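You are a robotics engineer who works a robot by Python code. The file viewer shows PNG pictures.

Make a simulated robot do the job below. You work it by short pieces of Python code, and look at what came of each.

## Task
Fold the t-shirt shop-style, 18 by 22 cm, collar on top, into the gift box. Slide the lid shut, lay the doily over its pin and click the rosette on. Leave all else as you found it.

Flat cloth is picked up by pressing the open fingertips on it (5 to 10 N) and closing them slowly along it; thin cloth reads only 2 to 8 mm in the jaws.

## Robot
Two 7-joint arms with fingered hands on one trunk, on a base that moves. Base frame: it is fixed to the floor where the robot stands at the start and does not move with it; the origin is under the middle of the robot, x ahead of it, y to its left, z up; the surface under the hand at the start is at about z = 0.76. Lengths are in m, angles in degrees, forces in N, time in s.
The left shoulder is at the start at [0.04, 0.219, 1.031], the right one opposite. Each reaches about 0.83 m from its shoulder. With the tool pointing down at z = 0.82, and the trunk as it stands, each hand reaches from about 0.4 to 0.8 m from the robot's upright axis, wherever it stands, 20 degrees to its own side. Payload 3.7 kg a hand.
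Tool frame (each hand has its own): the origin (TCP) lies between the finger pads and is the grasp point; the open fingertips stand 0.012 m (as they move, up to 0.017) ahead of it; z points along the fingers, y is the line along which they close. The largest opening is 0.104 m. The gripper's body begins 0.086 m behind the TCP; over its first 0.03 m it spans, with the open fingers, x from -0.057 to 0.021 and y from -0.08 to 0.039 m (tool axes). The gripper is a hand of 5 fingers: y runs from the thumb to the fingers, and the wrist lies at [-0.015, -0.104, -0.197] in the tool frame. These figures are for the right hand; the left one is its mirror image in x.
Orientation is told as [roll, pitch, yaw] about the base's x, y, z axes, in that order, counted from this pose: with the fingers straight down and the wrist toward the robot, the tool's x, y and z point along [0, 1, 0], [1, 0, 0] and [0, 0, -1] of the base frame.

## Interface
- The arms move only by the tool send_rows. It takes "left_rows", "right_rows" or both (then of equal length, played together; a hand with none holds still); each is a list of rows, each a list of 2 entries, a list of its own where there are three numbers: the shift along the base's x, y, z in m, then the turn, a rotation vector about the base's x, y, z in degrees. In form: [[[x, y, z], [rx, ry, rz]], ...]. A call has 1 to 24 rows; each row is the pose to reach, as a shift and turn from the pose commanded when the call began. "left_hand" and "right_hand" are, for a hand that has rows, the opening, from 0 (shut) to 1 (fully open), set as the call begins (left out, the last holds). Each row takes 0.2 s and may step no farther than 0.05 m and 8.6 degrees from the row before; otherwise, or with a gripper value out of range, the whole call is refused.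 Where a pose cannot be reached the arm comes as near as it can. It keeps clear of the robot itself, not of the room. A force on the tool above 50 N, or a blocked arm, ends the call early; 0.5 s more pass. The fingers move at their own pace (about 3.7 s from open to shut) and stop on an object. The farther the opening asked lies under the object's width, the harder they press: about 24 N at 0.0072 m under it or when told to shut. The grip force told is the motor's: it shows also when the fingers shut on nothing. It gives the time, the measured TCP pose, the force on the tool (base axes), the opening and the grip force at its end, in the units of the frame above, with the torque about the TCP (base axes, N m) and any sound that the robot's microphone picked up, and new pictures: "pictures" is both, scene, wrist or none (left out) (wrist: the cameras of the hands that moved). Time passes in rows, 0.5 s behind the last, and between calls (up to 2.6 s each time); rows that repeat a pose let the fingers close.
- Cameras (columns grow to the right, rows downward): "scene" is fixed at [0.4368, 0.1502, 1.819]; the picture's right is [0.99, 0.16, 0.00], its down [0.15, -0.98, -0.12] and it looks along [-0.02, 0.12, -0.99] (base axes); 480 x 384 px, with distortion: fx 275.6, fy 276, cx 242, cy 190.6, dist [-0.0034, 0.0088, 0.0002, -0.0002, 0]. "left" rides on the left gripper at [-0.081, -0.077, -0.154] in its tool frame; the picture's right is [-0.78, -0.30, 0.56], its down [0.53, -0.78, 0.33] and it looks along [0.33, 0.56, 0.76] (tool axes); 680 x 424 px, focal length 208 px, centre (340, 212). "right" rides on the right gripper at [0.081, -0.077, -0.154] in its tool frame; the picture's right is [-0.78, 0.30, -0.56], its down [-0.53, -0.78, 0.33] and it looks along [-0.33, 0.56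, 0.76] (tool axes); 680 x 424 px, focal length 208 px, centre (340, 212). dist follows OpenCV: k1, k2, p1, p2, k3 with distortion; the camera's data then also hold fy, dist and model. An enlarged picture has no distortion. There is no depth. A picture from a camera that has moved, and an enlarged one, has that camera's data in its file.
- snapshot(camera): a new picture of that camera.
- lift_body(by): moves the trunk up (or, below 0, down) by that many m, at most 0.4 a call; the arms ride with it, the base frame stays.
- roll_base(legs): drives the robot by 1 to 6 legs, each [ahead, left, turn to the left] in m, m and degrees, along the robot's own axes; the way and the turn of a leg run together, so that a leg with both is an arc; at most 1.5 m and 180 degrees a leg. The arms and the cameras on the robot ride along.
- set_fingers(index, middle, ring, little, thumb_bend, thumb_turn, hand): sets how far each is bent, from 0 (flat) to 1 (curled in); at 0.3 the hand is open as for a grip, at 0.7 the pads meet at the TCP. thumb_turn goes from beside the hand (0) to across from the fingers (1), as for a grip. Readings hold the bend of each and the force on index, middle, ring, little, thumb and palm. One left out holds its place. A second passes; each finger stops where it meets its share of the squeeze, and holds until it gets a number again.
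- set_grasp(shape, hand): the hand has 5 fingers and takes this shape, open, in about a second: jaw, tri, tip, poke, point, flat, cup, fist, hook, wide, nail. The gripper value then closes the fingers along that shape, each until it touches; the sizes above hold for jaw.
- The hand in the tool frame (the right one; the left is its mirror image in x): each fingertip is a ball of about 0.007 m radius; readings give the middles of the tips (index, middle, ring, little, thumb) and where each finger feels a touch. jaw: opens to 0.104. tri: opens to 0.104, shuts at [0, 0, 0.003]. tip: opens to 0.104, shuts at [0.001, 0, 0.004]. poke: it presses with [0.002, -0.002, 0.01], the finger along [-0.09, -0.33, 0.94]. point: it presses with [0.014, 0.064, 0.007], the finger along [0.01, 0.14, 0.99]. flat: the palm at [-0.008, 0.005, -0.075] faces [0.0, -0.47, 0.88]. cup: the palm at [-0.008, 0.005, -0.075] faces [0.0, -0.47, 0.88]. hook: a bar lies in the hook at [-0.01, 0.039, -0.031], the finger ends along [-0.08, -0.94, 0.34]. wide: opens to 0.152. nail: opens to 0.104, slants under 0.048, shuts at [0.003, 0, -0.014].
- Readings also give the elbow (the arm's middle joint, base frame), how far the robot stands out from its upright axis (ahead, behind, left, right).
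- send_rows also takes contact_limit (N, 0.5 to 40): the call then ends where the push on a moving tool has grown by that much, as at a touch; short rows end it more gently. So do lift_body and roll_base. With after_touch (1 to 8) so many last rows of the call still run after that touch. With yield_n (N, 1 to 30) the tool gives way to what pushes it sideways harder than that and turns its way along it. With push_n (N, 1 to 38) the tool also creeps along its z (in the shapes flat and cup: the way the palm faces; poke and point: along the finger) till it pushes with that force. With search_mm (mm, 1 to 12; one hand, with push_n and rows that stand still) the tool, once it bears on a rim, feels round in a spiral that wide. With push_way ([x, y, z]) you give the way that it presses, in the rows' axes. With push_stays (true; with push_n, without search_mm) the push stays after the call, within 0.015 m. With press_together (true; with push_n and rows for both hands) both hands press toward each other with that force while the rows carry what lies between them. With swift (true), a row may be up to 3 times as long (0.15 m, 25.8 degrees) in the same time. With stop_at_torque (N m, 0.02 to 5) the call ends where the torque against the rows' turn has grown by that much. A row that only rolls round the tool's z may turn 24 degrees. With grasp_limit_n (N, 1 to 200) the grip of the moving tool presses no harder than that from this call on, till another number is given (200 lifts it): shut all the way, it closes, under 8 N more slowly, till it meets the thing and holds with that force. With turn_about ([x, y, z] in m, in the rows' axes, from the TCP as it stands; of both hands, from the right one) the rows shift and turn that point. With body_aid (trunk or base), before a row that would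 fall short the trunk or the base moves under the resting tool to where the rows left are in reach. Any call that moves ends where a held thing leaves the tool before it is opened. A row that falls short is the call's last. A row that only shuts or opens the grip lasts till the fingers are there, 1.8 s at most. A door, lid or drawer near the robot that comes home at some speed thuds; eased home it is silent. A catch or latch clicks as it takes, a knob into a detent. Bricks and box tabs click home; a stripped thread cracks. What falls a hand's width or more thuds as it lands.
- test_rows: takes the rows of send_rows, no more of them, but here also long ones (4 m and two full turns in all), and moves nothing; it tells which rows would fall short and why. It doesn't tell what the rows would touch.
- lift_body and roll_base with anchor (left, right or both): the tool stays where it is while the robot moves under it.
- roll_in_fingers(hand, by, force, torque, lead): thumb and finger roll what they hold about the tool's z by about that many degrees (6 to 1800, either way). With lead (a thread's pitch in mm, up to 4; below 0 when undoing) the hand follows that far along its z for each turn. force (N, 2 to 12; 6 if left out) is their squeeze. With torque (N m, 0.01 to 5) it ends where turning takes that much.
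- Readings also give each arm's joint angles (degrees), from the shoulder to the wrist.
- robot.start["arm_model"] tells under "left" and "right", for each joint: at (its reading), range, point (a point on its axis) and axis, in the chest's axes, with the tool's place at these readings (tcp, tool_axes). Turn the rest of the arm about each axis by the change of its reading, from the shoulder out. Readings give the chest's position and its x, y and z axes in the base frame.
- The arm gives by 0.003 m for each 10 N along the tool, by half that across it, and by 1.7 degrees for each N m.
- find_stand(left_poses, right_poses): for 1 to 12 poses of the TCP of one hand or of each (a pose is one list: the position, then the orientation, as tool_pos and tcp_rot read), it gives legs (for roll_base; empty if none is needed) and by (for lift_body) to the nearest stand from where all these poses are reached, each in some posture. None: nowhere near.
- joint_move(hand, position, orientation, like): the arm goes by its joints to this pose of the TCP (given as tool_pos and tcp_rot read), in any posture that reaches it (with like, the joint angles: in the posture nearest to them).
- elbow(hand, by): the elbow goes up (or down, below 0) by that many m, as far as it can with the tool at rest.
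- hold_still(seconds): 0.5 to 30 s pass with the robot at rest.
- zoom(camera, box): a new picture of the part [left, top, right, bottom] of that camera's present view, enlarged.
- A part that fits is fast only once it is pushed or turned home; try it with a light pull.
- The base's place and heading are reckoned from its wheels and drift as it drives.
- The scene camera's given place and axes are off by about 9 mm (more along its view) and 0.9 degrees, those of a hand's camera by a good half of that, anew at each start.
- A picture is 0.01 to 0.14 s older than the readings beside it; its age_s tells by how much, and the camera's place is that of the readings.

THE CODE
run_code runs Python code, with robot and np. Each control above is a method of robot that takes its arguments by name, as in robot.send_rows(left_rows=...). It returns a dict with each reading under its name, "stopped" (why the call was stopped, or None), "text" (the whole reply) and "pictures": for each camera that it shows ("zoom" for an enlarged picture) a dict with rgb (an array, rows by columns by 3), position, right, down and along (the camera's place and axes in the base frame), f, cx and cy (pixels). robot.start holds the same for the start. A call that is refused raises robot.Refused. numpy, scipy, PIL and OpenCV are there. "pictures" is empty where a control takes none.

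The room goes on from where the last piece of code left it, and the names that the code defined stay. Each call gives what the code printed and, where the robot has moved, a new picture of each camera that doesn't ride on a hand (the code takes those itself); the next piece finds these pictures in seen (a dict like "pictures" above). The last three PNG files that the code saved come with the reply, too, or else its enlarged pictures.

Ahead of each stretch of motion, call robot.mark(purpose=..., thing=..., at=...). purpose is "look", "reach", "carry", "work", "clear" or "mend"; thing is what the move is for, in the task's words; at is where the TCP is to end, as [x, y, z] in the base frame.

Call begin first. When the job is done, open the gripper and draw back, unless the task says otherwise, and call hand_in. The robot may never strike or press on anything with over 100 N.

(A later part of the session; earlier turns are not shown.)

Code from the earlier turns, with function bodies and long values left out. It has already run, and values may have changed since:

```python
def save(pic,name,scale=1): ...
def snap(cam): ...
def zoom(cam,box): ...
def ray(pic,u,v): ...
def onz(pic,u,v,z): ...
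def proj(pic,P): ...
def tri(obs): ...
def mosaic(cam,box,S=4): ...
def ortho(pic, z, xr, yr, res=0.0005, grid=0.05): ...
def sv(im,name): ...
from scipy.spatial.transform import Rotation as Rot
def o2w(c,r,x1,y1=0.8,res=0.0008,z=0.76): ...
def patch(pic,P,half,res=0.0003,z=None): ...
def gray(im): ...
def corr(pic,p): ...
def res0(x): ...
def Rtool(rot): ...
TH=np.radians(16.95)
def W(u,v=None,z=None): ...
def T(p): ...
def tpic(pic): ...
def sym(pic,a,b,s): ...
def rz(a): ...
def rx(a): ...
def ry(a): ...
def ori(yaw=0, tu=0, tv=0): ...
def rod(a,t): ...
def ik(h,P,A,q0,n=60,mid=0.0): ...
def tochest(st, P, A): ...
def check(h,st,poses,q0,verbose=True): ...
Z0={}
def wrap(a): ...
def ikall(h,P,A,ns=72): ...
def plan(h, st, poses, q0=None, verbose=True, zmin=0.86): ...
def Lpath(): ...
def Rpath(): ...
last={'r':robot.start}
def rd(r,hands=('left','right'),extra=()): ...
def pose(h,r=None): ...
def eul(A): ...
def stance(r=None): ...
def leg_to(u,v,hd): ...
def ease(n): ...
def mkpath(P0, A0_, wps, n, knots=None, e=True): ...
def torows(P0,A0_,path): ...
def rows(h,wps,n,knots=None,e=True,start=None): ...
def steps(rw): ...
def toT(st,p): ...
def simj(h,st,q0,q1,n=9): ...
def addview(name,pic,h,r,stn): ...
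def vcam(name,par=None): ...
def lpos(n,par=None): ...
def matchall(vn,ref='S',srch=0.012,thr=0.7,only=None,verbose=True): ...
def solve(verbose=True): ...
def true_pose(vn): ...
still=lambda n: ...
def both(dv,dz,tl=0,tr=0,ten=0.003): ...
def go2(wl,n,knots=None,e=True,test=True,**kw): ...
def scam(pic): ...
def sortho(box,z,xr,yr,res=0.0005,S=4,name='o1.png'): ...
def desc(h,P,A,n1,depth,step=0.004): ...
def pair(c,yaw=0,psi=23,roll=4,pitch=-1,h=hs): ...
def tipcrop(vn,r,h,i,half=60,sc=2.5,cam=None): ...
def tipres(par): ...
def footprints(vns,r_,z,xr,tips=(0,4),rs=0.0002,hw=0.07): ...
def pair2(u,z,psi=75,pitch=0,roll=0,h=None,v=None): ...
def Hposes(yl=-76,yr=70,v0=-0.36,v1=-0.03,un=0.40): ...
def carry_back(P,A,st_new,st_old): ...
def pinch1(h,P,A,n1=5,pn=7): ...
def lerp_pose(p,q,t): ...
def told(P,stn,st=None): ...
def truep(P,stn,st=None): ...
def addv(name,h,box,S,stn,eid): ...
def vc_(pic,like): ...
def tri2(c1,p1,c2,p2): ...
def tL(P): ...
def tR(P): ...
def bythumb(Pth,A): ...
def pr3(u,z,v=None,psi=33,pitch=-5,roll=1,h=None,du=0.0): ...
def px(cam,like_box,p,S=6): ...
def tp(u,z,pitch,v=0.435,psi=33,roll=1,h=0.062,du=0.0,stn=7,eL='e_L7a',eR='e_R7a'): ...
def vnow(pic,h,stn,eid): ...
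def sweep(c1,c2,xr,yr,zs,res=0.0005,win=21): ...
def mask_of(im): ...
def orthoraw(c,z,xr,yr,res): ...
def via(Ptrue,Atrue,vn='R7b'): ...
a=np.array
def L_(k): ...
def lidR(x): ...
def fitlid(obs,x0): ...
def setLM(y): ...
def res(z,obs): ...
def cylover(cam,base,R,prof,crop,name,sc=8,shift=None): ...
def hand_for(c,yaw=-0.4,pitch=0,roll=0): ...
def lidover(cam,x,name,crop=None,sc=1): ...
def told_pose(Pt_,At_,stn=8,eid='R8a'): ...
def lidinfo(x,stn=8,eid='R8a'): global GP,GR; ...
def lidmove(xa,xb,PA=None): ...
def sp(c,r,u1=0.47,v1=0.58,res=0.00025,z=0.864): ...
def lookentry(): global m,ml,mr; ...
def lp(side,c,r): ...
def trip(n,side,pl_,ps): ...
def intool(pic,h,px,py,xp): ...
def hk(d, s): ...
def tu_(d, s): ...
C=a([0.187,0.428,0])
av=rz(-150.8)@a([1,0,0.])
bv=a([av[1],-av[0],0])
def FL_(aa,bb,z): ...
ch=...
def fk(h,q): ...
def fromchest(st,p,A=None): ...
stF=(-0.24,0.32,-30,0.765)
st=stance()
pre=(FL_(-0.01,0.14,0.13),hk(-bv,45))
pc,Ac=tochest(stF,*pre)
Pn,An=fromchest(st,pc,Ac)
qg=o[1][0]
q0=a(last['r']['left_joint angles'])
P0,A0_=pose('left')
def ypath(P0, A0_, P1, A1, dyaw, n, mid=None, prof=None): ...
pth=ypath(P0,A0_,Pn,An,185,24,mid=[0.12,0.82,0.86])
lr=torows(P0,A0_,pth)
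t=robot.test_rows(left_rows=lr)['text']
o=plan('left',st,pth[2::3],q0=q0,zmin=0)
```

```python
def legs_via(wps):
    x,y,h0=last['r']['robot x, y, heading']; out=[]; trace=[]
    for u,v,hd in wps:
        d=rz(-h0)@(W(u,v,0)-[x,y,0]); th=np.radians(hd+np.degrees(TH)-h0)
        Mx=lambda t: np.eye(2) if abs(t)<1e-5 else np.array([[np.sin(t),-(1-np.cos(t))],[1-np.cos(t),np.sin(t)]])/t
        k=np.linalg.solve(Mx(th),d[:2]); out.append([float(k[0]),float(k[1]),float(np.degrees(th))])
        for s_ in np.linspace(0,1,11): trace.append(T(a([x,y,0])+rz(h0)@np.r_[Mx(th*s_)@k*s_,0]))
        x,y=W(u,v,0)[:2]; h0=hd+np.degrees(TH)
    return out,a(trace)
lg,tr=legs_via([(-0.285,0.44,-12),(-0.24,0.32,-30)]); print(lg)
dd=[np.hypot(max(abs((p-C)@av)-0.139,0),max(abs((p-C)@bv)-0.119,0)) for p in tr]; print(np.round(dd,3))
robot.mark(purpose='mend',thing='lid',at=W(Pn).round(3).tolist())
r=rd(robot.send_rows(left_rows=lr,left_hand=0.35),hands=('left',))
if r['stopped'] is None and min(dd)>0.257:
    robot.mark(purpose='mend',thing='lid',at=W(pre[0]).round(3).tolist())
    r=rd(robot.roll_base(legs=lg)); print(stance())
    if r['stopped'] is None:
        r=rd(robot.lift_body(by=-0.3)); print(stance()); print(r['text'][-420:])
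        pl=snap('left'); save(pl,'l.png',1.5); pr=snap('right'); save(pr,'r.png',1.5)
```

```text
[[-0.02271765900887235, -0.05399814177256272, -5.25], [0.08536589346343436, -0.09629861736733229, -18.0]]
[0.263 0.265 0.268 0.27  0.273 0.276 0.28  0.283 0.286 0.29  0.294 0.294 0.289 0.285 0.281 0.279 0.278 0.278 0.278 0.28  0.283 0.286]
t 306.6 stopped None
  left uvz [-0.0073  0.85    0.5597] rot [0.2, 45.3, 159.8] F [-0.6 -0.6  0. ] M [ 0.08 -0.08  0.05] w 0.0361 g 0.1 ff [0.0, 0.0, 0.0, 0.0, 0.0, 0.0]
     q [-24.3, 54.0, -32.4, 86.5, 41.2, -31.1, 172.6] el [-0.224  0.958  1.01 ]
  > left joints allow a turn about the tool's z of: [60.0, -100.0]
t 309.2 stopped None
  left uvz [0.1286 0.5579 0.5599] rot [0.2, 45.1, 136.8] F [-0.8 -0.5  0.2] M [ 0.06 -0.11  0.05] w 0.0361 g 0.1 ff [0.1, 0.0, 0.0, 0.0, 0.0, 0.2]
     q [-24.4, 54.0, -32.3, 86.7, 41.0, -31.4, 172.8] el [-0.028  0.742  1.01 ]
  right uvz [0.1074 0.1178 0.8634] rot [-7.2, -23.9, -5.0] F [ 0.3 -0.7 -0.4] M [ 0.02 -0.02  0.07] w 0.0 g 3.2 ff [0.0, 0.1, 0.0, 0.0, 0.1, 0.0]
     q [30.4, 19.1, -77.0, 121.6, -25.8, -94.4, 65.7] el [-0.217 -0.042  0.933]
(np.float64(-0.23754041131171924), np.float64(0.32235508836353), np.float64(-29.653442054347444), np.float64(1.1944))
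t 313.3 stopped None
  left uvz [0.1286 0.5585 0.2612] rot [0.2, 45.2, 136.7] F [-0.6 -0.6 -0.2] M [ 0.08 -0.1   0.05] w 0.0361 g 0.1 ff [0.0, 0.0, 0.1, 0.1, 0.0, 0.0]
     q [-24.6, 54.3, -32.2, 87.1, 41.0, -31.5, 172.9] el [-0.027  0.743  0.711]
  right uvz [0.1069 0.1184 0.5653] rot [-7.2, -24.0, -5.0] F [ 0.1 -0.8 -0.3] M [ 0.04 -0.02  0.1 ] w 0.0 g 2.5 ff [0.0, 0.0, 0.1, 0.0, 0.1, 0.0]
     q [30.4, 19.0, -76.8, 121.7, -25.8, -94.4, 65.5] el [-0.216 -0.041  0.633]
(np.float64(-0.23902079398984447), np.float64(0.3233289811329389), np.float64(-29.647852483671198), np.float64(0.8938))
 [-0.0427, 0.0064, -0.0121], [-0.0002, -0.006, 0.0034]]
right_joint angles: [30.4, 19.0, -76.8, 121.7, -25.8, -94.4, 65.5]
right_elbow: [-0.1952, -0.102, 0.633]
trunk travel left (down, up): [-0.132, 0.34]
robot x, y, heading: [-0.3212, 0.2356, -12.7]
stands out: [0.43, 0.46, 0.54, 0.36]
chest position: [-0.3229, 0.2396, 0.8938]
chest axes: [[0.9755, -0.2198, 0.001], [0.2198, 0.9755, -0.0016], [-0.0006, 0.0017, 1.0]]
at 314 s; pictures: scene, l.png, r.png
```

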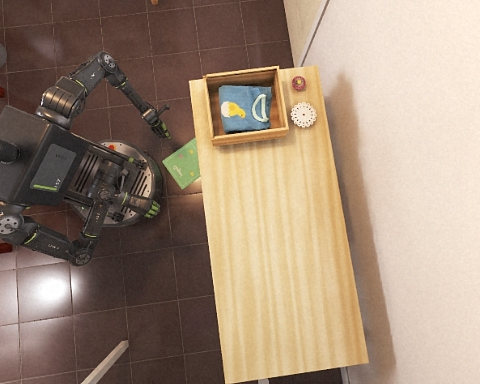

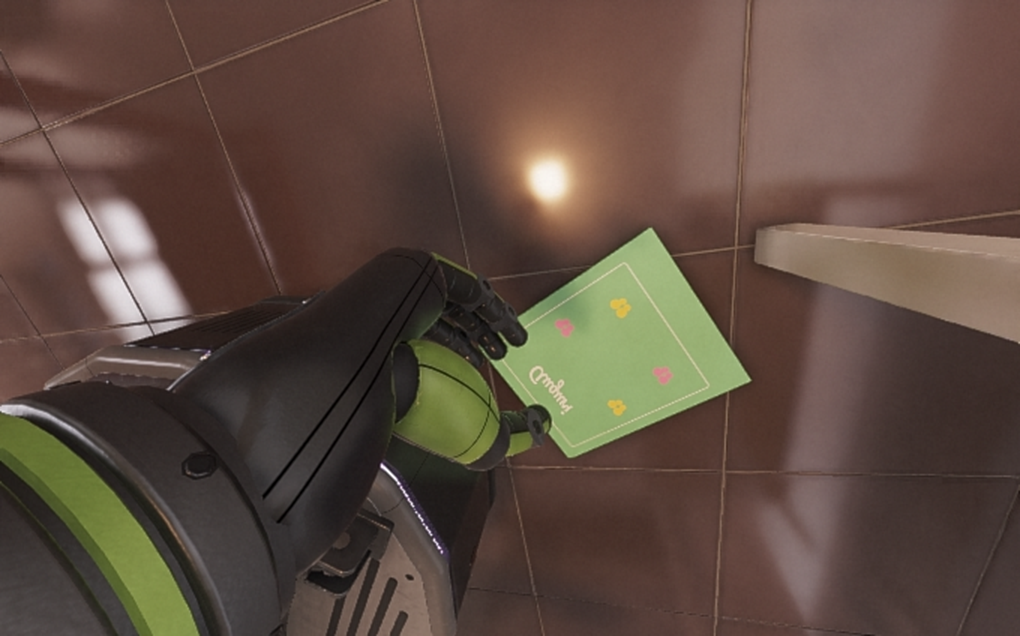

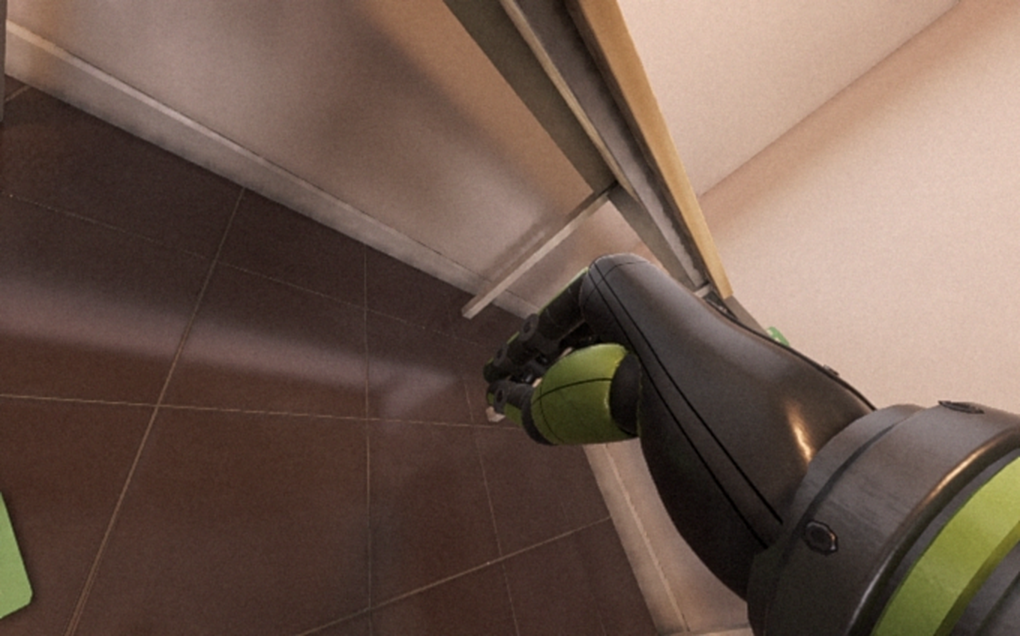

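```python
mlA=mosaic('left',[320,140,510,315],4); clA=vnow(mlA,'left',10,'L7b')
r=rd(robot.lift_body(by=-0.13),hands=('left',)); print(stance()); print(r['text'][-330:])
ml=mosaic('left',[320,150,560,400],4); print(ml['rgb'].shape,mlA['rgb'].shape); sv(ml['rgb'],'l.png'); sv(mlA['rgb'],'r.png')
```

```text
t 318.5 stopped None
  left uvz [0.128  0.5582 0.1307] rot [0.2, 45.2, 136.7] F [-0.7 -0.4 -0.2] M [ 0.06 -0.09  0.04] w 0.0361 g 0.1 ff [0.1, 0.0, 0.1, 0.0, 0.0, 0.0]
     q [-24.5, 54.1, -32.3, 86.9, 41.0, -31.4, 172.9] el [-0.028  0.742  0.581]
(np.float64(-0.2391374088139123), np.float64(0.32294635731924237), np.float64(-29.647852483671198), np.float64(0.7645))
7.0, 121.7, -25.8, -94.5, 65.7]
right_elbow: [-0.195, -0.1021, 0.503]
trunk travel left (down, up): [-0.002, 0.47]
robot x, y, heading: [-0.3212, 0.2356, -12.7]
stands out: [0.43, 0.48, 0.54, 0.36]
chest position: [-0.3229, 0.2392, 0.7645]
chest axes: [[0.9755, -0.2198, 0.0012], [0.2198, 0.9755, -0.0015], [-0.0009, 0.0018, 1.0]]
(1096, 1360, 3) (848, 1360, 3)
at 319 s; pictures: scene, l.png, r.png
```

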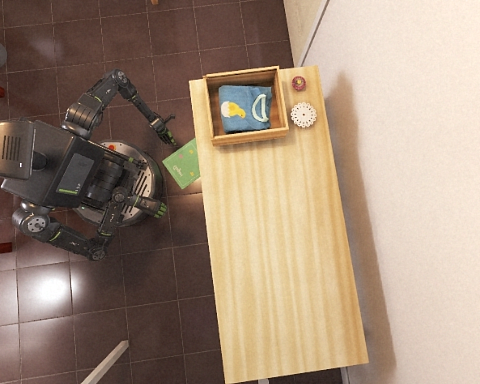

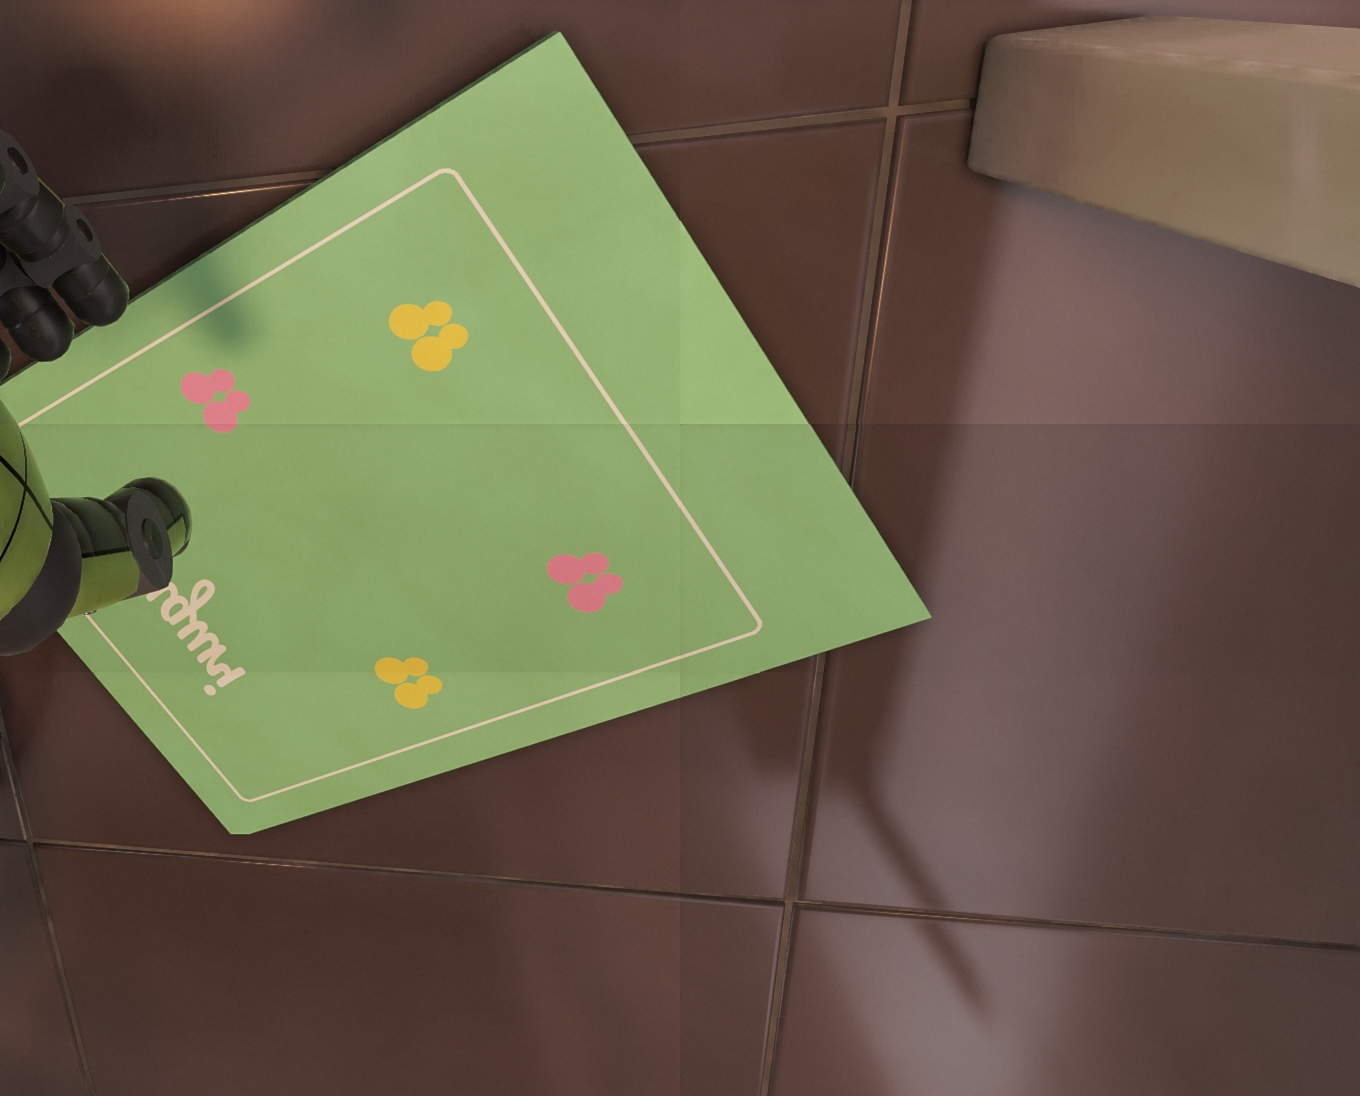

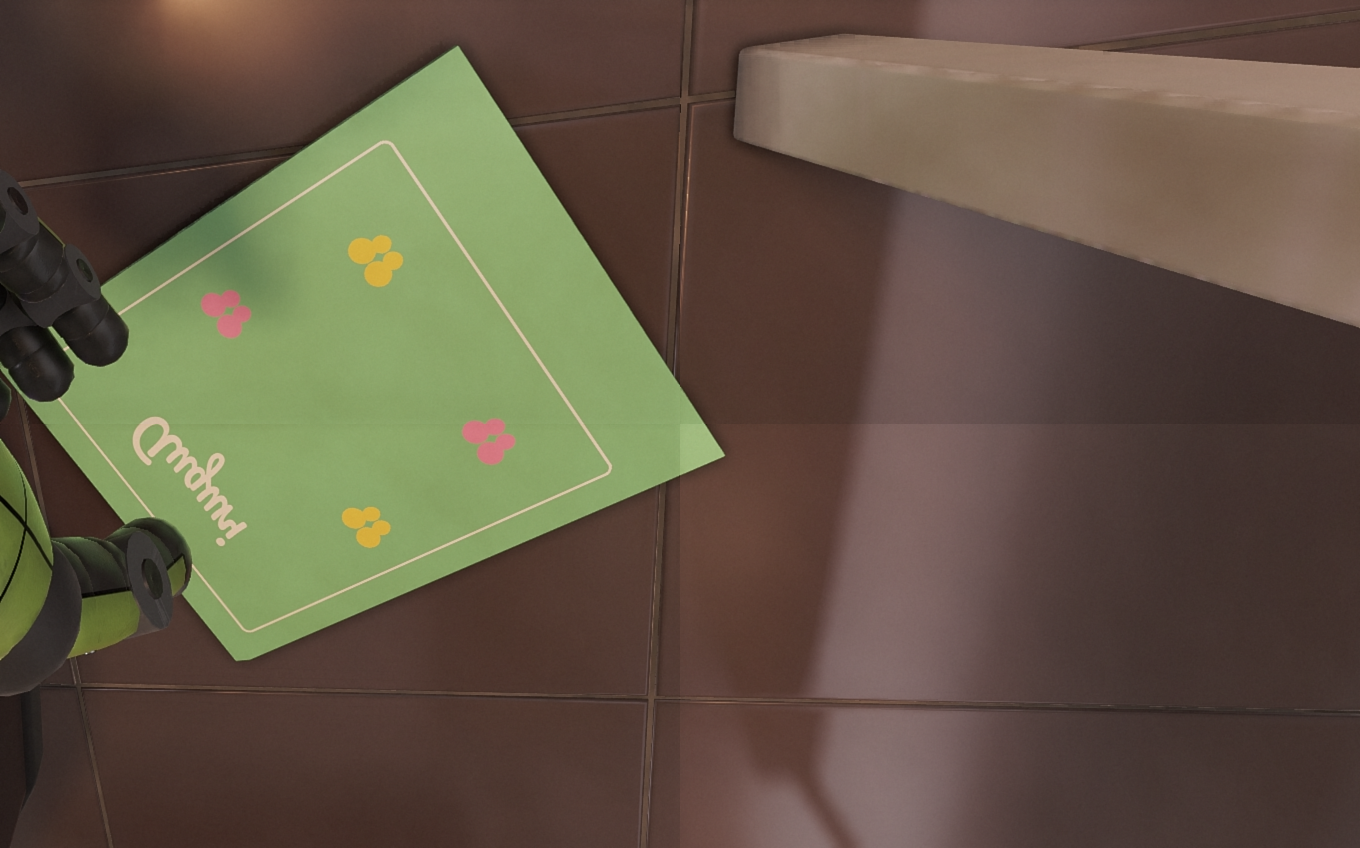

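```python
cl=vnow(ml,'left',10,'L7b')
oL=dict(NL=(559,32),NR=(931,617),FR=(231,833),fNL=(448,171),fNR=(760,628),fFR=(247,800),bYL=(433,331),bPR=(588,579),bPL=(220,397),bYR=(412,679))
oA=dict(NL=(457,46),NR=(725,455),FR=(236,660),fNL=(387,142),fNR=(610,470),fFR=(248,631),bYL=(378,258),bPR=(491,439),bPL=(229,311),bYR=(368,524))
for nm,ob in (('A',[(clA,oA,1)]),('B',[(cl,oL,1)]),('AB',[(clA,oA,1),(cl,oL,1)])):
    xf,f=fitlid(ob,[0.18,0.43,0.017,180,0,-152]); print(nm,np.round(xf,4),np.round(f,1))
for p,q in [((895,110),(685,98)),((791,903),(652,698)),((29,841),(77,686))]: print('floor',tri2(cl,p,clA,q),onz(cl,*p,0))
xf,f=fitlid([(cl,oL,1)],[0.18,0.43,0.017,180,0,-152]); R=lidR(xf)
print({k:np.round(xf[:3]+R@a(p),4) for k,p in dict(NL=[-.139,.119,0],NR=[-.139,-.119,0],FL=[.139,.119,0],FR=[.139,-.119,0]).items()})
print(last['r']['left_fingertips'])
```

```text
A [   0.1922    0.4428    0.0127  179.7227    1.8509 -150.6653] [ 2.2  2.1 -0.2 -0.2  1.5  0.1  0.6 -1.4  2.4  0.3  1.2  0.7 -2.2 -0.6 -2.5 -1.8 -0.5  0.3 -2.6  0.3]
B [   0.1911    0.4412    0.0139  179.9004    1.9039 -150.6108] [ 2.7  3.4  0.8 -0.8  2.4  0.7  1.9 -2.4  2.5  0.4  1.9  1.  -3.9 -0.1 -3.5 -2.3 -0.6 -0.1 -4.6  0.1]
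AB [   0.1913    0.442     0.0143  179.6885    1.9229 -150.6026] [ 0.6  4.3 -0.4  2.7  0.4  2.8 -1.1  1.1  1.8  3.2  0.1  3.5 -3.7  2.  -3.5  1.1 -2.3  3.  -3.7  3.2  4.4  0.6  1.8 -3.1  2.8 -0.9  3.  -4.6  3.5 -1.6  2.3
 -0.5 -3.  -1.8 -2.7 -4.  -0.3 -1.3 -4.  -1.5]
floor (array([0.3509, 0.5773, 0.0021]), np.float64(0.002167340516523282)) [0.3519 0.5758 0.    ]
floor (array([0.3522, 0.2477, 0.0031]), np.float64(0.0017152360436007341)) [0.3534 0.2431 0.    ]
floor (array([ 0.0215,  0.2429, -0.0016]), np.float64(6.529318540275378e-05)) [0.0224 0.2451 0.    ]
{'NL': array([0.2537, 0.613 , 0.0188]), 'NR': array([0.3705, 0.4056, 0.0183]), 'FL': array([0.0116, 0.4767, 0.0095]), 'FR': array([0.1284, 0.2693, 0.0091])}
[[-0.0054, 0.0256, 0.0041], [0.011, 0.0247, 0.0031], [0.027, 0.0262, 0.0007], [0.0436, 0.0275, -0.0124], [-0.0004, -0.0259, 0.0028]]
at 319 s; pictures: none, as the robot has not moved
```

```python
C=a([0.1911,0.4412,0]); av=rz(-150.6)@a([1,0,0.]); bv=a([av[1],-av[0],0])
P,A=pose('left'); print((P-C)@av,(P-C)@bv)
A45=hk(-bv,45)
wp=[(FL_(-0.052,0.120,0.038),A45),(FL_(-0.052,0.120,0.024),A45),(FL_(-0.052,0.100,0.027),A45),(FL_(-0.052,0.07,0.08),A45),(FL_(-0.052,0.0,0.17),A45),(FL_(-0.04,-0.05,0.21),hk(-bv,50)),(FL_(-0.01,-0.07,0.175),hk(-bv,62))]
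tr_=torows(P,A,wp); print(robot.test_rows(left_rows=tr_)['text'])
o=plan('left',stance(),[(P,A)]+wp,q0=a(last['r']['left_joint angles']),zmin=0)
```

```text
-0.002482594468844989 0.1329325694968543
every row is in reach
left fingertips at the last pose, as now bent (base frame): [[0.102, 0.456, 0.159], [0.09, 0.444, 0.159], [0.077, 0.434, 0.162], [0.061, 0.427, 0.172], [0.13, 0.421, 0.184]]
l [0.128 0.558 0.131] [-32  27   6  86  38 -51 137] mg 33 el [-0.14  0.68  0.52] wr_ch [ 0.14  0.41 -0.42]
l [0.177 0.571 0.038] [ -9  23   6  46  45 -40 112] mg 43 el [-0.06  0.61  0.47] wr_ch [ 0.18  0.44 -0.51]
l [0.177 0.571 0.024] [ -5  21   8  38  46 -38 106] mg 35 el [-0.04  0.6   0.47] wr_ch [ 0.18  0.44 -0.53]
l [0.187 0.554 0.027] [ -4  20   8  39  42 -39 110] mg 37 el [-0.04  0.59  0.47] wr_ch [ 0.19  0.43 -0.52]
l [0.202 0.528 0.08 ] [-11  20   8  62  34 -51 125] mg 43 el [-0.07  0.61  0.47] wr_ch [ 0.22  0.42 -0.47]
l [0.236 0.467 0.17 ] [-10  17  11  84  25 -72 135] mg 36 el [-0.08  0.59  0.47] wr_ch [ 0.28  0.38 -0.38]
l [0.25  0.417 0.21 ] [ -3  14   7  90  16 -85 142] mg 29 el [-0.06  0.56  0.46] wr_ch [ 0.33  0.34 -0.34]
l [0.234 0.385 0.175] [  5   9   0  78   4 -90 148] mg 24 el [-0.03  0.51  0.45] wr_ch [ 0.37  0.28 -0.37]
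at 321 s; pictures: scene
```

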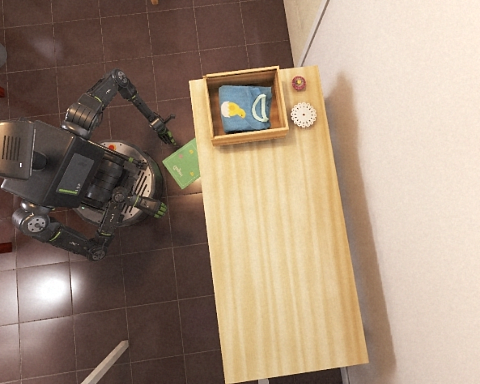

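```python
robot.mark(purpose='mend',thing='lid',at=W(FL_(-0.052,0.119,0.027)).round(3).tolist())
r=rd(robot.send_rows(left_rows=rows('left',[(FL_(-0.052,0.120,0.037),A45)],9)),hands=('left',))
if r['stopped'] is None:
    P,A=pose('left')
    r=rd(robot.send_rows(left_rows=[[[0,0,-0.002*(i+1)],[0,0,0]] for i in range(9)],contact_limit=3),hands=('left',),extra=('fingertips',))
ml=mosaic('left',[310,140,650,424],2); sv(ml['rgb'],'l.png')
z_=zoom('left',[290,185,403,256]); save(z_,'r.png',1.6)
```

```text
t 324.1 stopped None
  left uvz [0.1783 0.5729 0.0358] rot [0.1, 44.9, 136.2] F [-0.6 -0.5 -0.3] M [ 0.06 -0.09  0.05] w 0.0361 g 0.1 ff [0.0, 0.0, 0.1, 0.1, 0.1, 0.0]
     q [-5.7, 35.7, -30.0, 45.4, 67.0, -28.2, 126.4] el [-0.016  0.651  0.501]
  > left joints allow a turn about the tool's z of: [70.0, -30.0]
t 325.7 stopped stopped in row 5 (left hand): the force on the tool changed by as much as was asked; the commanded pose now lies on the row's line, as far along as the tool got
  left uvz [0.1786 0.5734 0.0306] rot [0.1, 44.7, 136.3] F [-0.6 -0.1  1.7] M [ 0.11 -0.05  0.03] w 0.0361 g 0.1 ff [0.0, 1.9, 0.1, 0.1, 0.0, 0.0]
     q [-4.6, 34.6, -29.8, 42.7, 68.3, -27.9, 123.7] el [-0.014  0.644  0.498]
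     fingertips [[-0.0054, 0.0256, 0.0041], [0.011, 0.0247, 0.0031], [0.027, 0.0262, 0.0007], [0.0436, 0.0275, -0.0124], [-0.0004, -0.0259, 0.0028]]
  > left joints allow a turn about the tool's z of: [70.0, -20.0]
  > stopped in row 5 (left hand): the force on the tool changed by as much as was asked; the commanded pose now lies on the row's line, as far along as the tool got
at 326 s; pictures: scene, l.png, r.png
```

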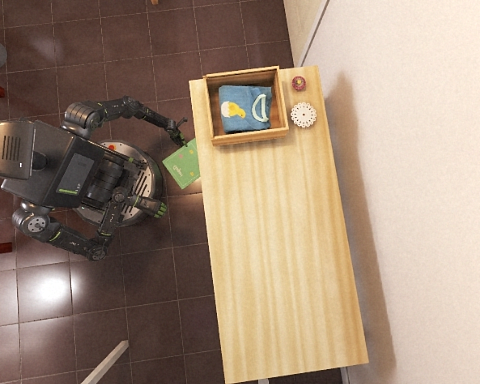

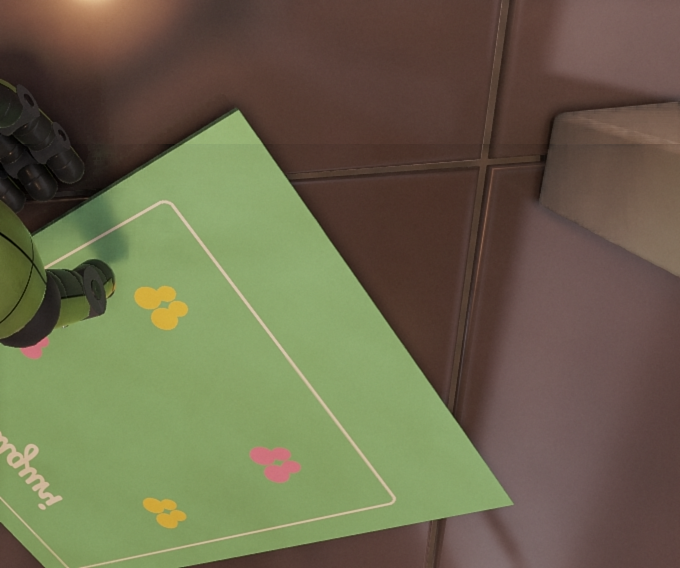

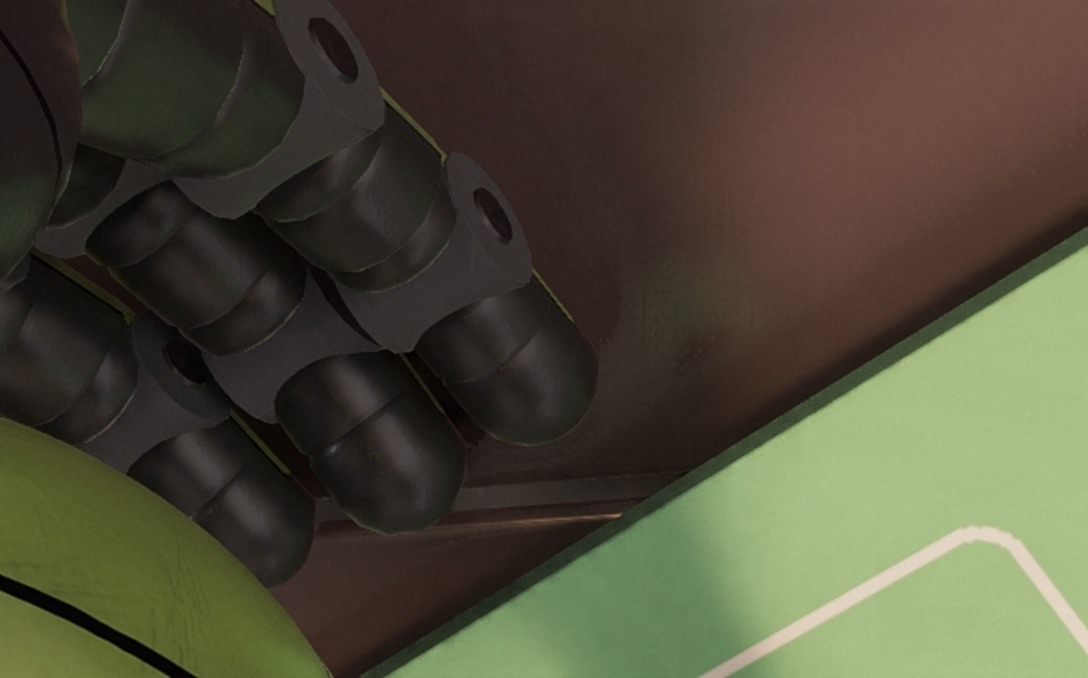

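```python
print(last['r']['left_touch'])
cl=vnow(ml,'left',10,'L7b')
oL=dict(NL=(239,110),NR=(513,504),fNL=(166,202),fNR=(394,500),bYL=(165,304),bPR=(279,464),bYR=(166,511))
xf2,f=fitlid([(cl,oL,1)],xf); print(np.round(xf2,4),np.round(f,1)); R=lidR(xf2)
P,A=pose('left')
for t in last['r']['left_fingertips']: print(np.round(R.T@(P+A@a(t)-xf2[:3]),4),np.round(P+A@a(t),4))
cz=vnow(z_,'left',10,'L7b')
for p in [(1088,252),(395,678)]:
    e=onz(cz,p[0]/1.6,p[1]/1.6,0.0205); print('edge',(e-C)@av,(e-C)@bv)
for t in last['r']['left_fingertips'][:3]: q=P+A@a(t); print(proj(cz,q)*1.6,(q-C)@av,(q-C)@bv)
```

```text
[None, [0.0112, 0.044, -0.0008], None, None, None]
[   0.1881    0.441     0.0153  179.7623    1.3726 -150.3627] [ 0.7  2.8  1.  -1.4  2.  -1.6  2.8  1.  -2.9  0.4 -3.3 -2.7 -1.   1.3]
[-0.0626  0.1351  0.0077] [0.1758 0.5894 0.0097]
[-0.0462  0.1352  0.006 ] [0.1615 0.5815 0.011 ]
[-0.0303  0.1381  0.0049] [0.1462 0.576  0.0117]
[-0.014   0.1484 -0.0038] [0.1268 0.5768 0.0201]
[-0.0583  0.0996 -0.0297] [0.189  0.5559 0.0468]
edge -0.11246348149104049 0.1218128266631655
edge -0.03279088303039911 0.12244590706953498
[533.1968 391.338 ] -0.05946043438111631 0.1366210718933726
[405.8996 478.9528] -0.04306228406804266 0.13671918965714716
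[272.4146 538.6101] -0.027068924075750705 0.139507133958458
at 326 s; pictures: none, as the robot has not moved
```

```python
A58=hk(-bv,58)
r=rd(robot.send_rows(left_rows=rows('left',[(FL_(-0.052,0.1135,0.0295),A58)],4)),hands=('left',))
r=rd(robot.send_rows(left_rows=[[[0,0,-0.0015*(i+1)],[0,0,0]] for i in range(7)],contact_limit=2.5),hands=('left',),extra=('fingertips','touch'))
ml=mosaic('left',[310,140,650,424],2); sv(ml['rgb'],'l.png')
z_=zoom('left',[290,185,403,256]); save(z_,'r.png',1.6)
P,A=pose('left')
for t in last['r']['left_fingertips'][:3]: q=P+A@a(t); print(np.round([(q-C)@av,(q-C)@bv,q[2]],4))
```

```text
t 329.5 stopped None
  left uvz [0.18   0.5638 0.0294] rot [-0.1, 32.3, 136.3] F [-0.5 -0.2 -0.1] M [ 0.02 -0.06  0.01] w 0.0366 g 0.0 ff [0.0, 0.0, 0.0, 0.0, 0.0, 0.1]
     q [0.6, 34.0, -35.6, 46.1, 46.3, -40.5, 148.6] el [0.004 0.628 0.496]
  > left joints allow a turn about the tool's z of: [60.0, -30.0]
t 331.2 stopped stopped in row 5 (left hand): the force on the tool changed by as much as was asked; the commanded pose now lies on the row's line, as far along as the tool got
  left uvz [0.1804 0.5647 0.0245] rot [-0.1, 32.3, 136.3] F [-0.6 -0.1  0.2] M [ 0.07 -0.09  0.02] w 0.0366 g 0.1 ff [0.5, 0.1, 0.1, 0.1, 0.0, 0.0]
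     q [1.5, 32.9, -35.4, 43.4, 47.0, -39.5, 146.7] el [0.005 0.623 0.493]
     fingertips [[-0.0054, 0.0256, 0.0041], [0.0111, 0.0251, 0.0038], [0.027, 0.0262, 0.0007], [0.0436, 0.0275, -0.0124], [-0.0004, -0.0259, 0.0028]]
     touch [[-0.0101, 0.0257, 0.0124], None, None, None, None]
  > left joints allow a turn about the tool's z of: [50.0, -30.0]
  > stopped in row 5 (left hand): the force on the tool changed by as much as was asked; the commanded pose now lies on the row's line, as far along as the tool got
[-0.0567  0.1323  0.0074]
[-0.0402  0.1321  0.0079]
[-0.0243  0.1347  0.0099]
at 332 s; pictures: scene, l.png, r.png
```

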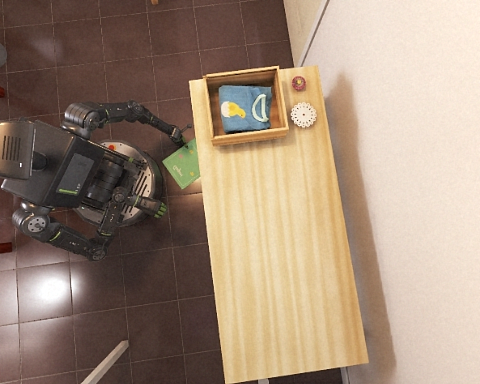

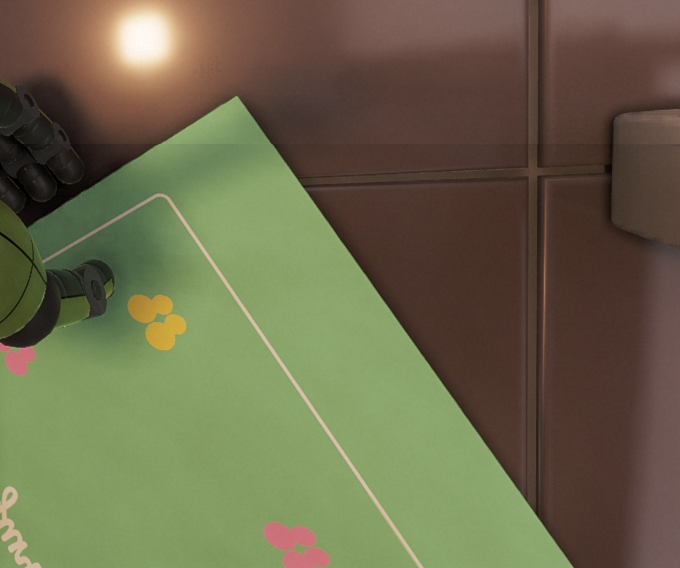

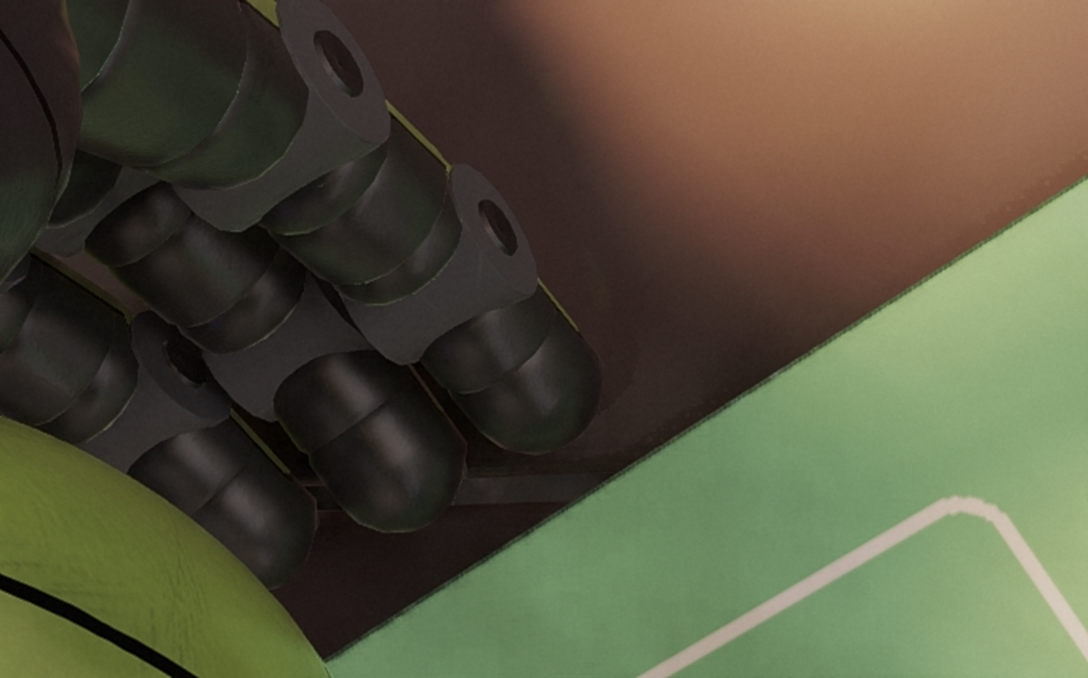

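```python
TIP=a([0.003,0.0253,0.004])
def tipat(aa,bb,z,s):
    A_=hk(-bv,s); return FL_(aa,bb,z)-A_@TIP,A_
P,A=pose('left'); q=P+A@TIP; a0=(q-C)@av; print(a0,(q-C)@bv,q[2])
pth=[tipat(a0,b_,z,s_) for b_,z,s_ in [(0.129,0.0078,58),(0.125,0.0078,58),(0.122,0.0078,58),(0.120,0.008,58),(0.1185,0.010,57),(0.117,0.014,55.5),(0.115,0.020,53.5),(0.112,0.028,51.5),(0.108,0.037,49.5),(0.104,0.046,47.5),(0.101,0.053,46),(0.099,0.057,45)]]
lr=torows(P,A,pth); print(steps(lr))
robot.mark(purpose='mend',thing='lid',at=W(pth[-1][0]).round(3).tolist())
r=rd(robot.send_rows(left_rows=lr),hands=('left',),extra=('touch',))
ml=mosaic('left',[310,140,650,424],2); sv(ml['rgb'],'l.png')
z_=zoom('left',[290,185,403,256]); save(z_,'r.png',1.6)
```

```text
-0.04833323588218739 0.13214443275177828 0.007595417598815841
(np.float64(0.01), np.float64(2.0))
t 334.5 stopped None
  left uvz [0.1944 0.5391 0.0773] rot [-0.4, 45.0, 136.0] F [-0.4 -0.2 -1.4] M [ 0.05 -0.13  0.03] w 0.0363 g 0.1 ff [0.0, 0.0, 1.1, 0.1, 0.1, 0.0]
     q [-9.0, 40.8, -29.5, 63.0, 52.3, -35.0, 147.4] el [-0.016  0.676  0.518]
     touch [None, None, [0.0282, 0.0206, -0.0028], None, None]
  > left joints allow a turn about the tool's z of: [60.0, -50.0]
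at 335 s; pictures: scene, l.png, r.png
```

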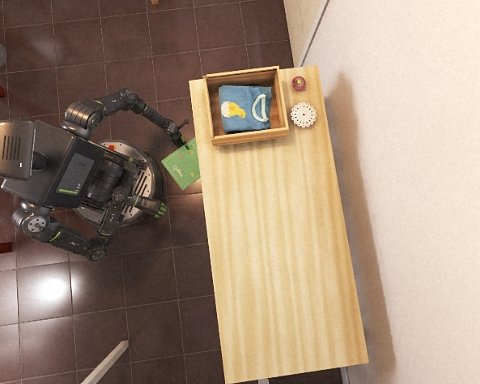

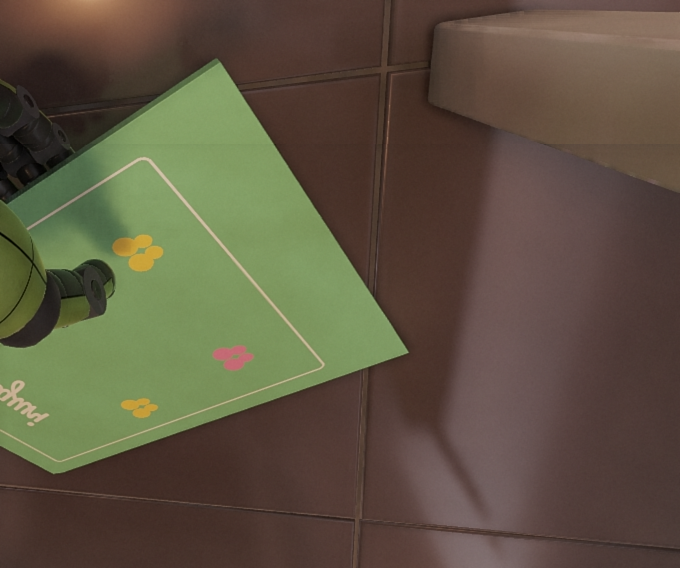

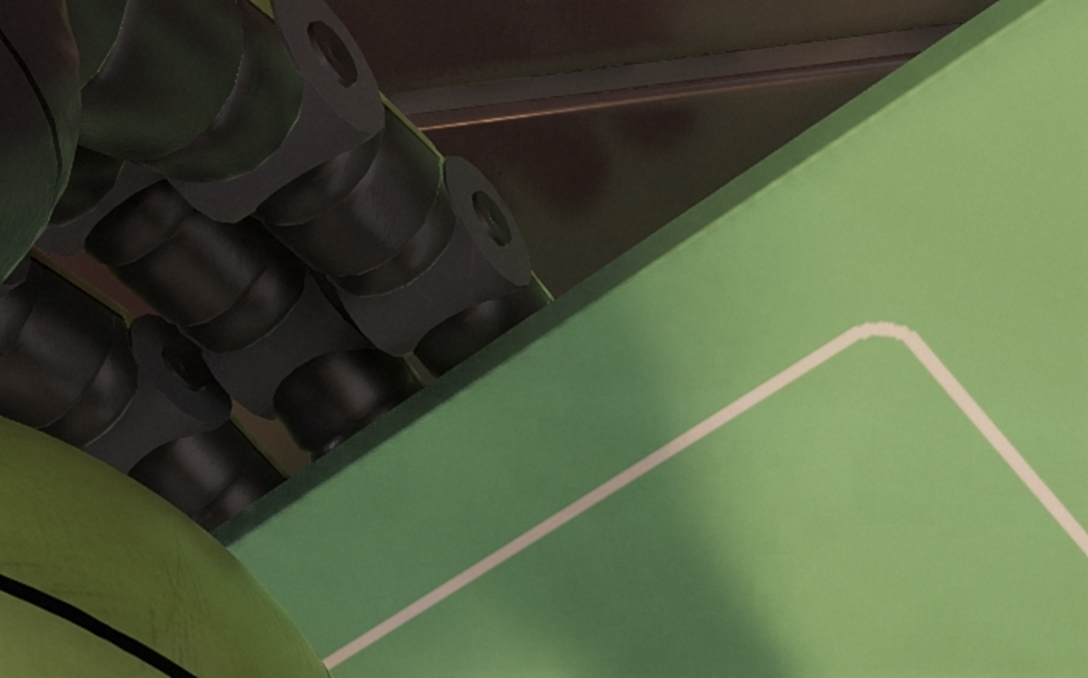

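```python
cl=vnow(ml,'left',10,'L7b')
oL=dict(NL=(220,63),NR=(408,352),FR=(53,473),fNL=(145,158),fNR=(323,366),fFR=(59,460),bYL=(140,249),bPR=(235,355),bYR=(141,406))
def floorinfo(x):
    R=lidR(x); print(np.round(x,4)); 
    for k,p in dict(NL=[-.139,.119,0],NR=[-.139,-.119,0],FL=[.139,.119,0],FR=[.139,-.119,0]).items():
        q=x[:3]+R@a(p); print(' ',k,np.round(q,4),'ab',np.round([(q-C)@av,(q-C)@bv],4))
    P,A=pose('left')
    for t in last['r']['left_fingertips']: print('  tip in lid',np.round(R.T@(P+A@a(t)-x[:3]),4))
    print('  tool axes in lid',np.round((R.T@A).T,3).tolist())
x3,f=fitlid([(cl,oL,1)],xf2+[0,0,0.02,-14,0,0]); print(np.round(f,1)); floorinfo(x3)
```

```text
[ 0.9  1.1  0.3 -0.3  1.4 -0.2  0.6 -1.9  1.1 -0.3  1.3  0.6 -1.4  0.6 -2.2  0.2 -2.   0.2]
[   0.1936    0.433     0.0355  163.4183    0.6615 -150.8346]
  NL [0.2591 0.6002 0.0711] ab [-0.1372  0.1051]
  NR [0.3709 0.4014 0.0032] ab [-0.1371 -0.123 ]
  FL [0.0163 0.4647 0.0679] ab [0.1407 0.1063]
  FR [ 0.1282  0.2659 -0.    ] ab [ 0.1409 -0.1219]
  tip in lid [-0.0581  0.1088  0.0114]
  tip in lid [-0.0416  0.1088  0.0107]
  tip in lid [-0.025   0.1126  0.0088]
  tip in lid [-0.0091  0.1241  0.0049]
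  tip in lid [-0.0535  0.0854 -0.0345]
  tool axes in lid [[1.0, -0.001, -0.007], [0.007, 0.476, 0.879], [0.003, -0.879, 0.476]]
at 335 s; pictures: none, as the robot has not moved
```

```python
P,A=pose('left'); q=P+A@TIP; print((q-C)@av,(q-C)@bv,q[2])
def onlid(th,bl,aa,s_):
    t=np.radians(th); L=0.119+bl
    return tipat(aa,-0.121+L*np.cos(t)+0.007*np.sin(t),L*np.sin(t)-0.007*np.cos(t)+0.0005,s_)
print(onlid(16.2,0.109,-0.049,45)[0],P)
wp=[onlid(26,0.102,-0.042,45),onlid(34,0.089,-0.024,45.5),onlid(40,0.073,-0.003,46)]
lr=rows('left',wp,12); print(steps(lr)); t=robot.test_rows(left_rows=lr)['text']; print(t)
if 'every row is in reach' in t:
    robot.mark(purpose='mend',thing='lid',at=W(wp[-1][0]).round(3).tolist())
    r=rd(robot.send_rows(left_rows=lr),hands=('left',),extra=('touch',))
    ml=mosaic('left',[270,100,610,424],3); sv(ml['rgb'],'l.png')
```

```text
-0.04809484961035124 0.09875768207255183 0.05656703074851427
[0.1948 0.5406 0.0781] [0.1944 0.5391 0.0773]
(np.float64(0.012), np.float64(0.2))
every row is in reach
left fingertips at the last pose, as now bent (base frame): [[0.041, 0.507, 0.119], [0.029, 0.495, 0.119], [0.015, 0.485, 0.121], [-0.003, 0.481, 0.129], [0.063, 0.478, 0.155]]
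t 340.1 stopped None
  left uvz [0.1894 0.4574 0.1396] rot [0.2, 43.8, 136.7] F [-0.8 -0.2 -1.1] M [ 0.07 -0.12  0.04] w 0.0363 g 0.0 ff [0.6, 0.3, 0.0, 0.0, 0.0, 0.0]
     q [-13.9, 33.8, -16.3, 85.1, 33.1, -57.0, 159.8] el [-0.049  0.664  0.502]
     touch [[-0.0061, 0.0198, 0.0027], [0.011, 0.0187, 0.0035], None, None, None]
  > left joints allow a turn about the tool's z of: [80.0, -90.0]
at 341 s; pictures: scene, l.png
```

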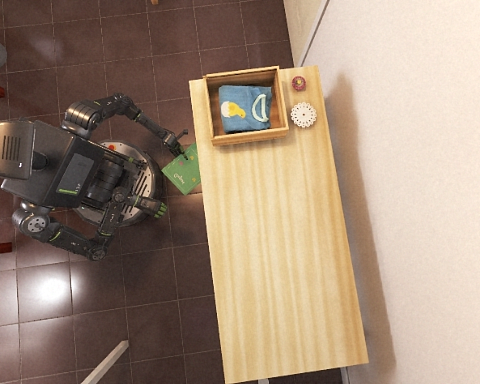

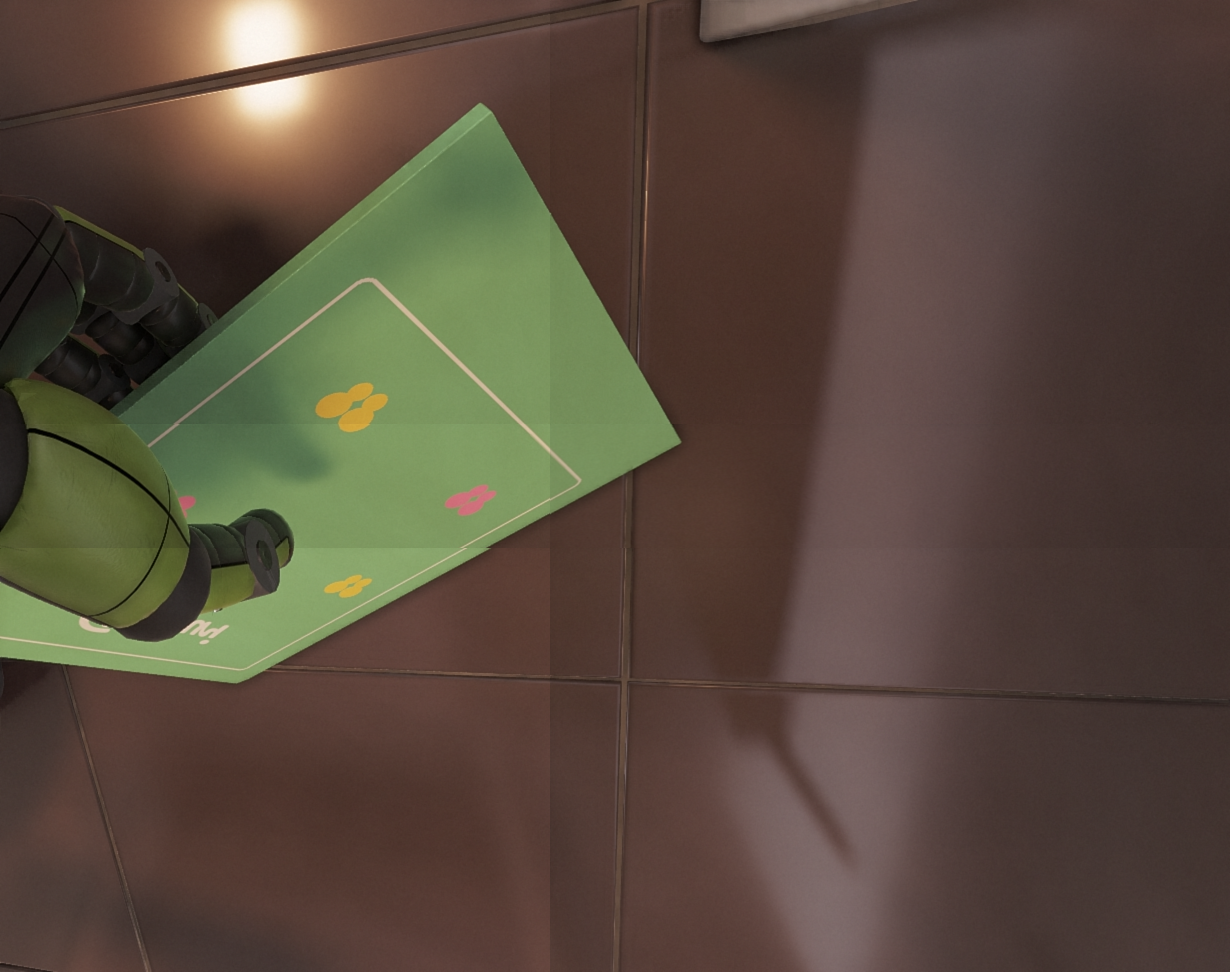

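```python
cl=vnow(ml,'left',10,'L7b')
oL=dict(NL=(492,111),NR=(681,441),FR=(236,683),fNL=(369,280),fNR=(579,482),fFR=(244,669),bYL=(357,405),bPR=(474,499),bYR=(351,585))
x4,f=fitlid([(cl,oL,1)],x3+[0,0,0.04,-23,0,0]); print(np.round(f,1)); floorinfo(x4)
```

```text
[ 1.8  2.1  0.2 -0.4  2.4  0.3  0.3 -3.5  1.9 -0.7  1.8  0.2 -2.9  1.  -2.7  0.3 -2.9  0.7]
[   0.201     0.385     0.0714  143.4121    0.2539 -145.7922]
  NL [0.262  0.542  0.1429] ab [-0.1112  0.053 ]
  NR [0.3699 0.3843 0.0011] ab [-0.1278 -0.1374]
  FL [0.0321 0.3857 0.1417] ab [0.1658 0.0297]
  FR [ 0.14    0.228  -0.0002] ab [ 0.1492 -0.1607]
  tip in lid [-0.0389  0.0935  0.0117]
  tip in lid [-0.0214  0.0957  0.0116]
  tip in lid [-0.005   0.1002  0.0119]
  tip in lid [0.0099 0.1136 0.0117]
  tip in lid [-0.0302  0.0868 -0.0402]
  tool axes in lid [[0.997, 0.068, 0.042], [-0.053, 0.165, 0.985], [0.06, -0.984, 0.168]]
at 341 s; pictures: none, as the robot has not moved
```

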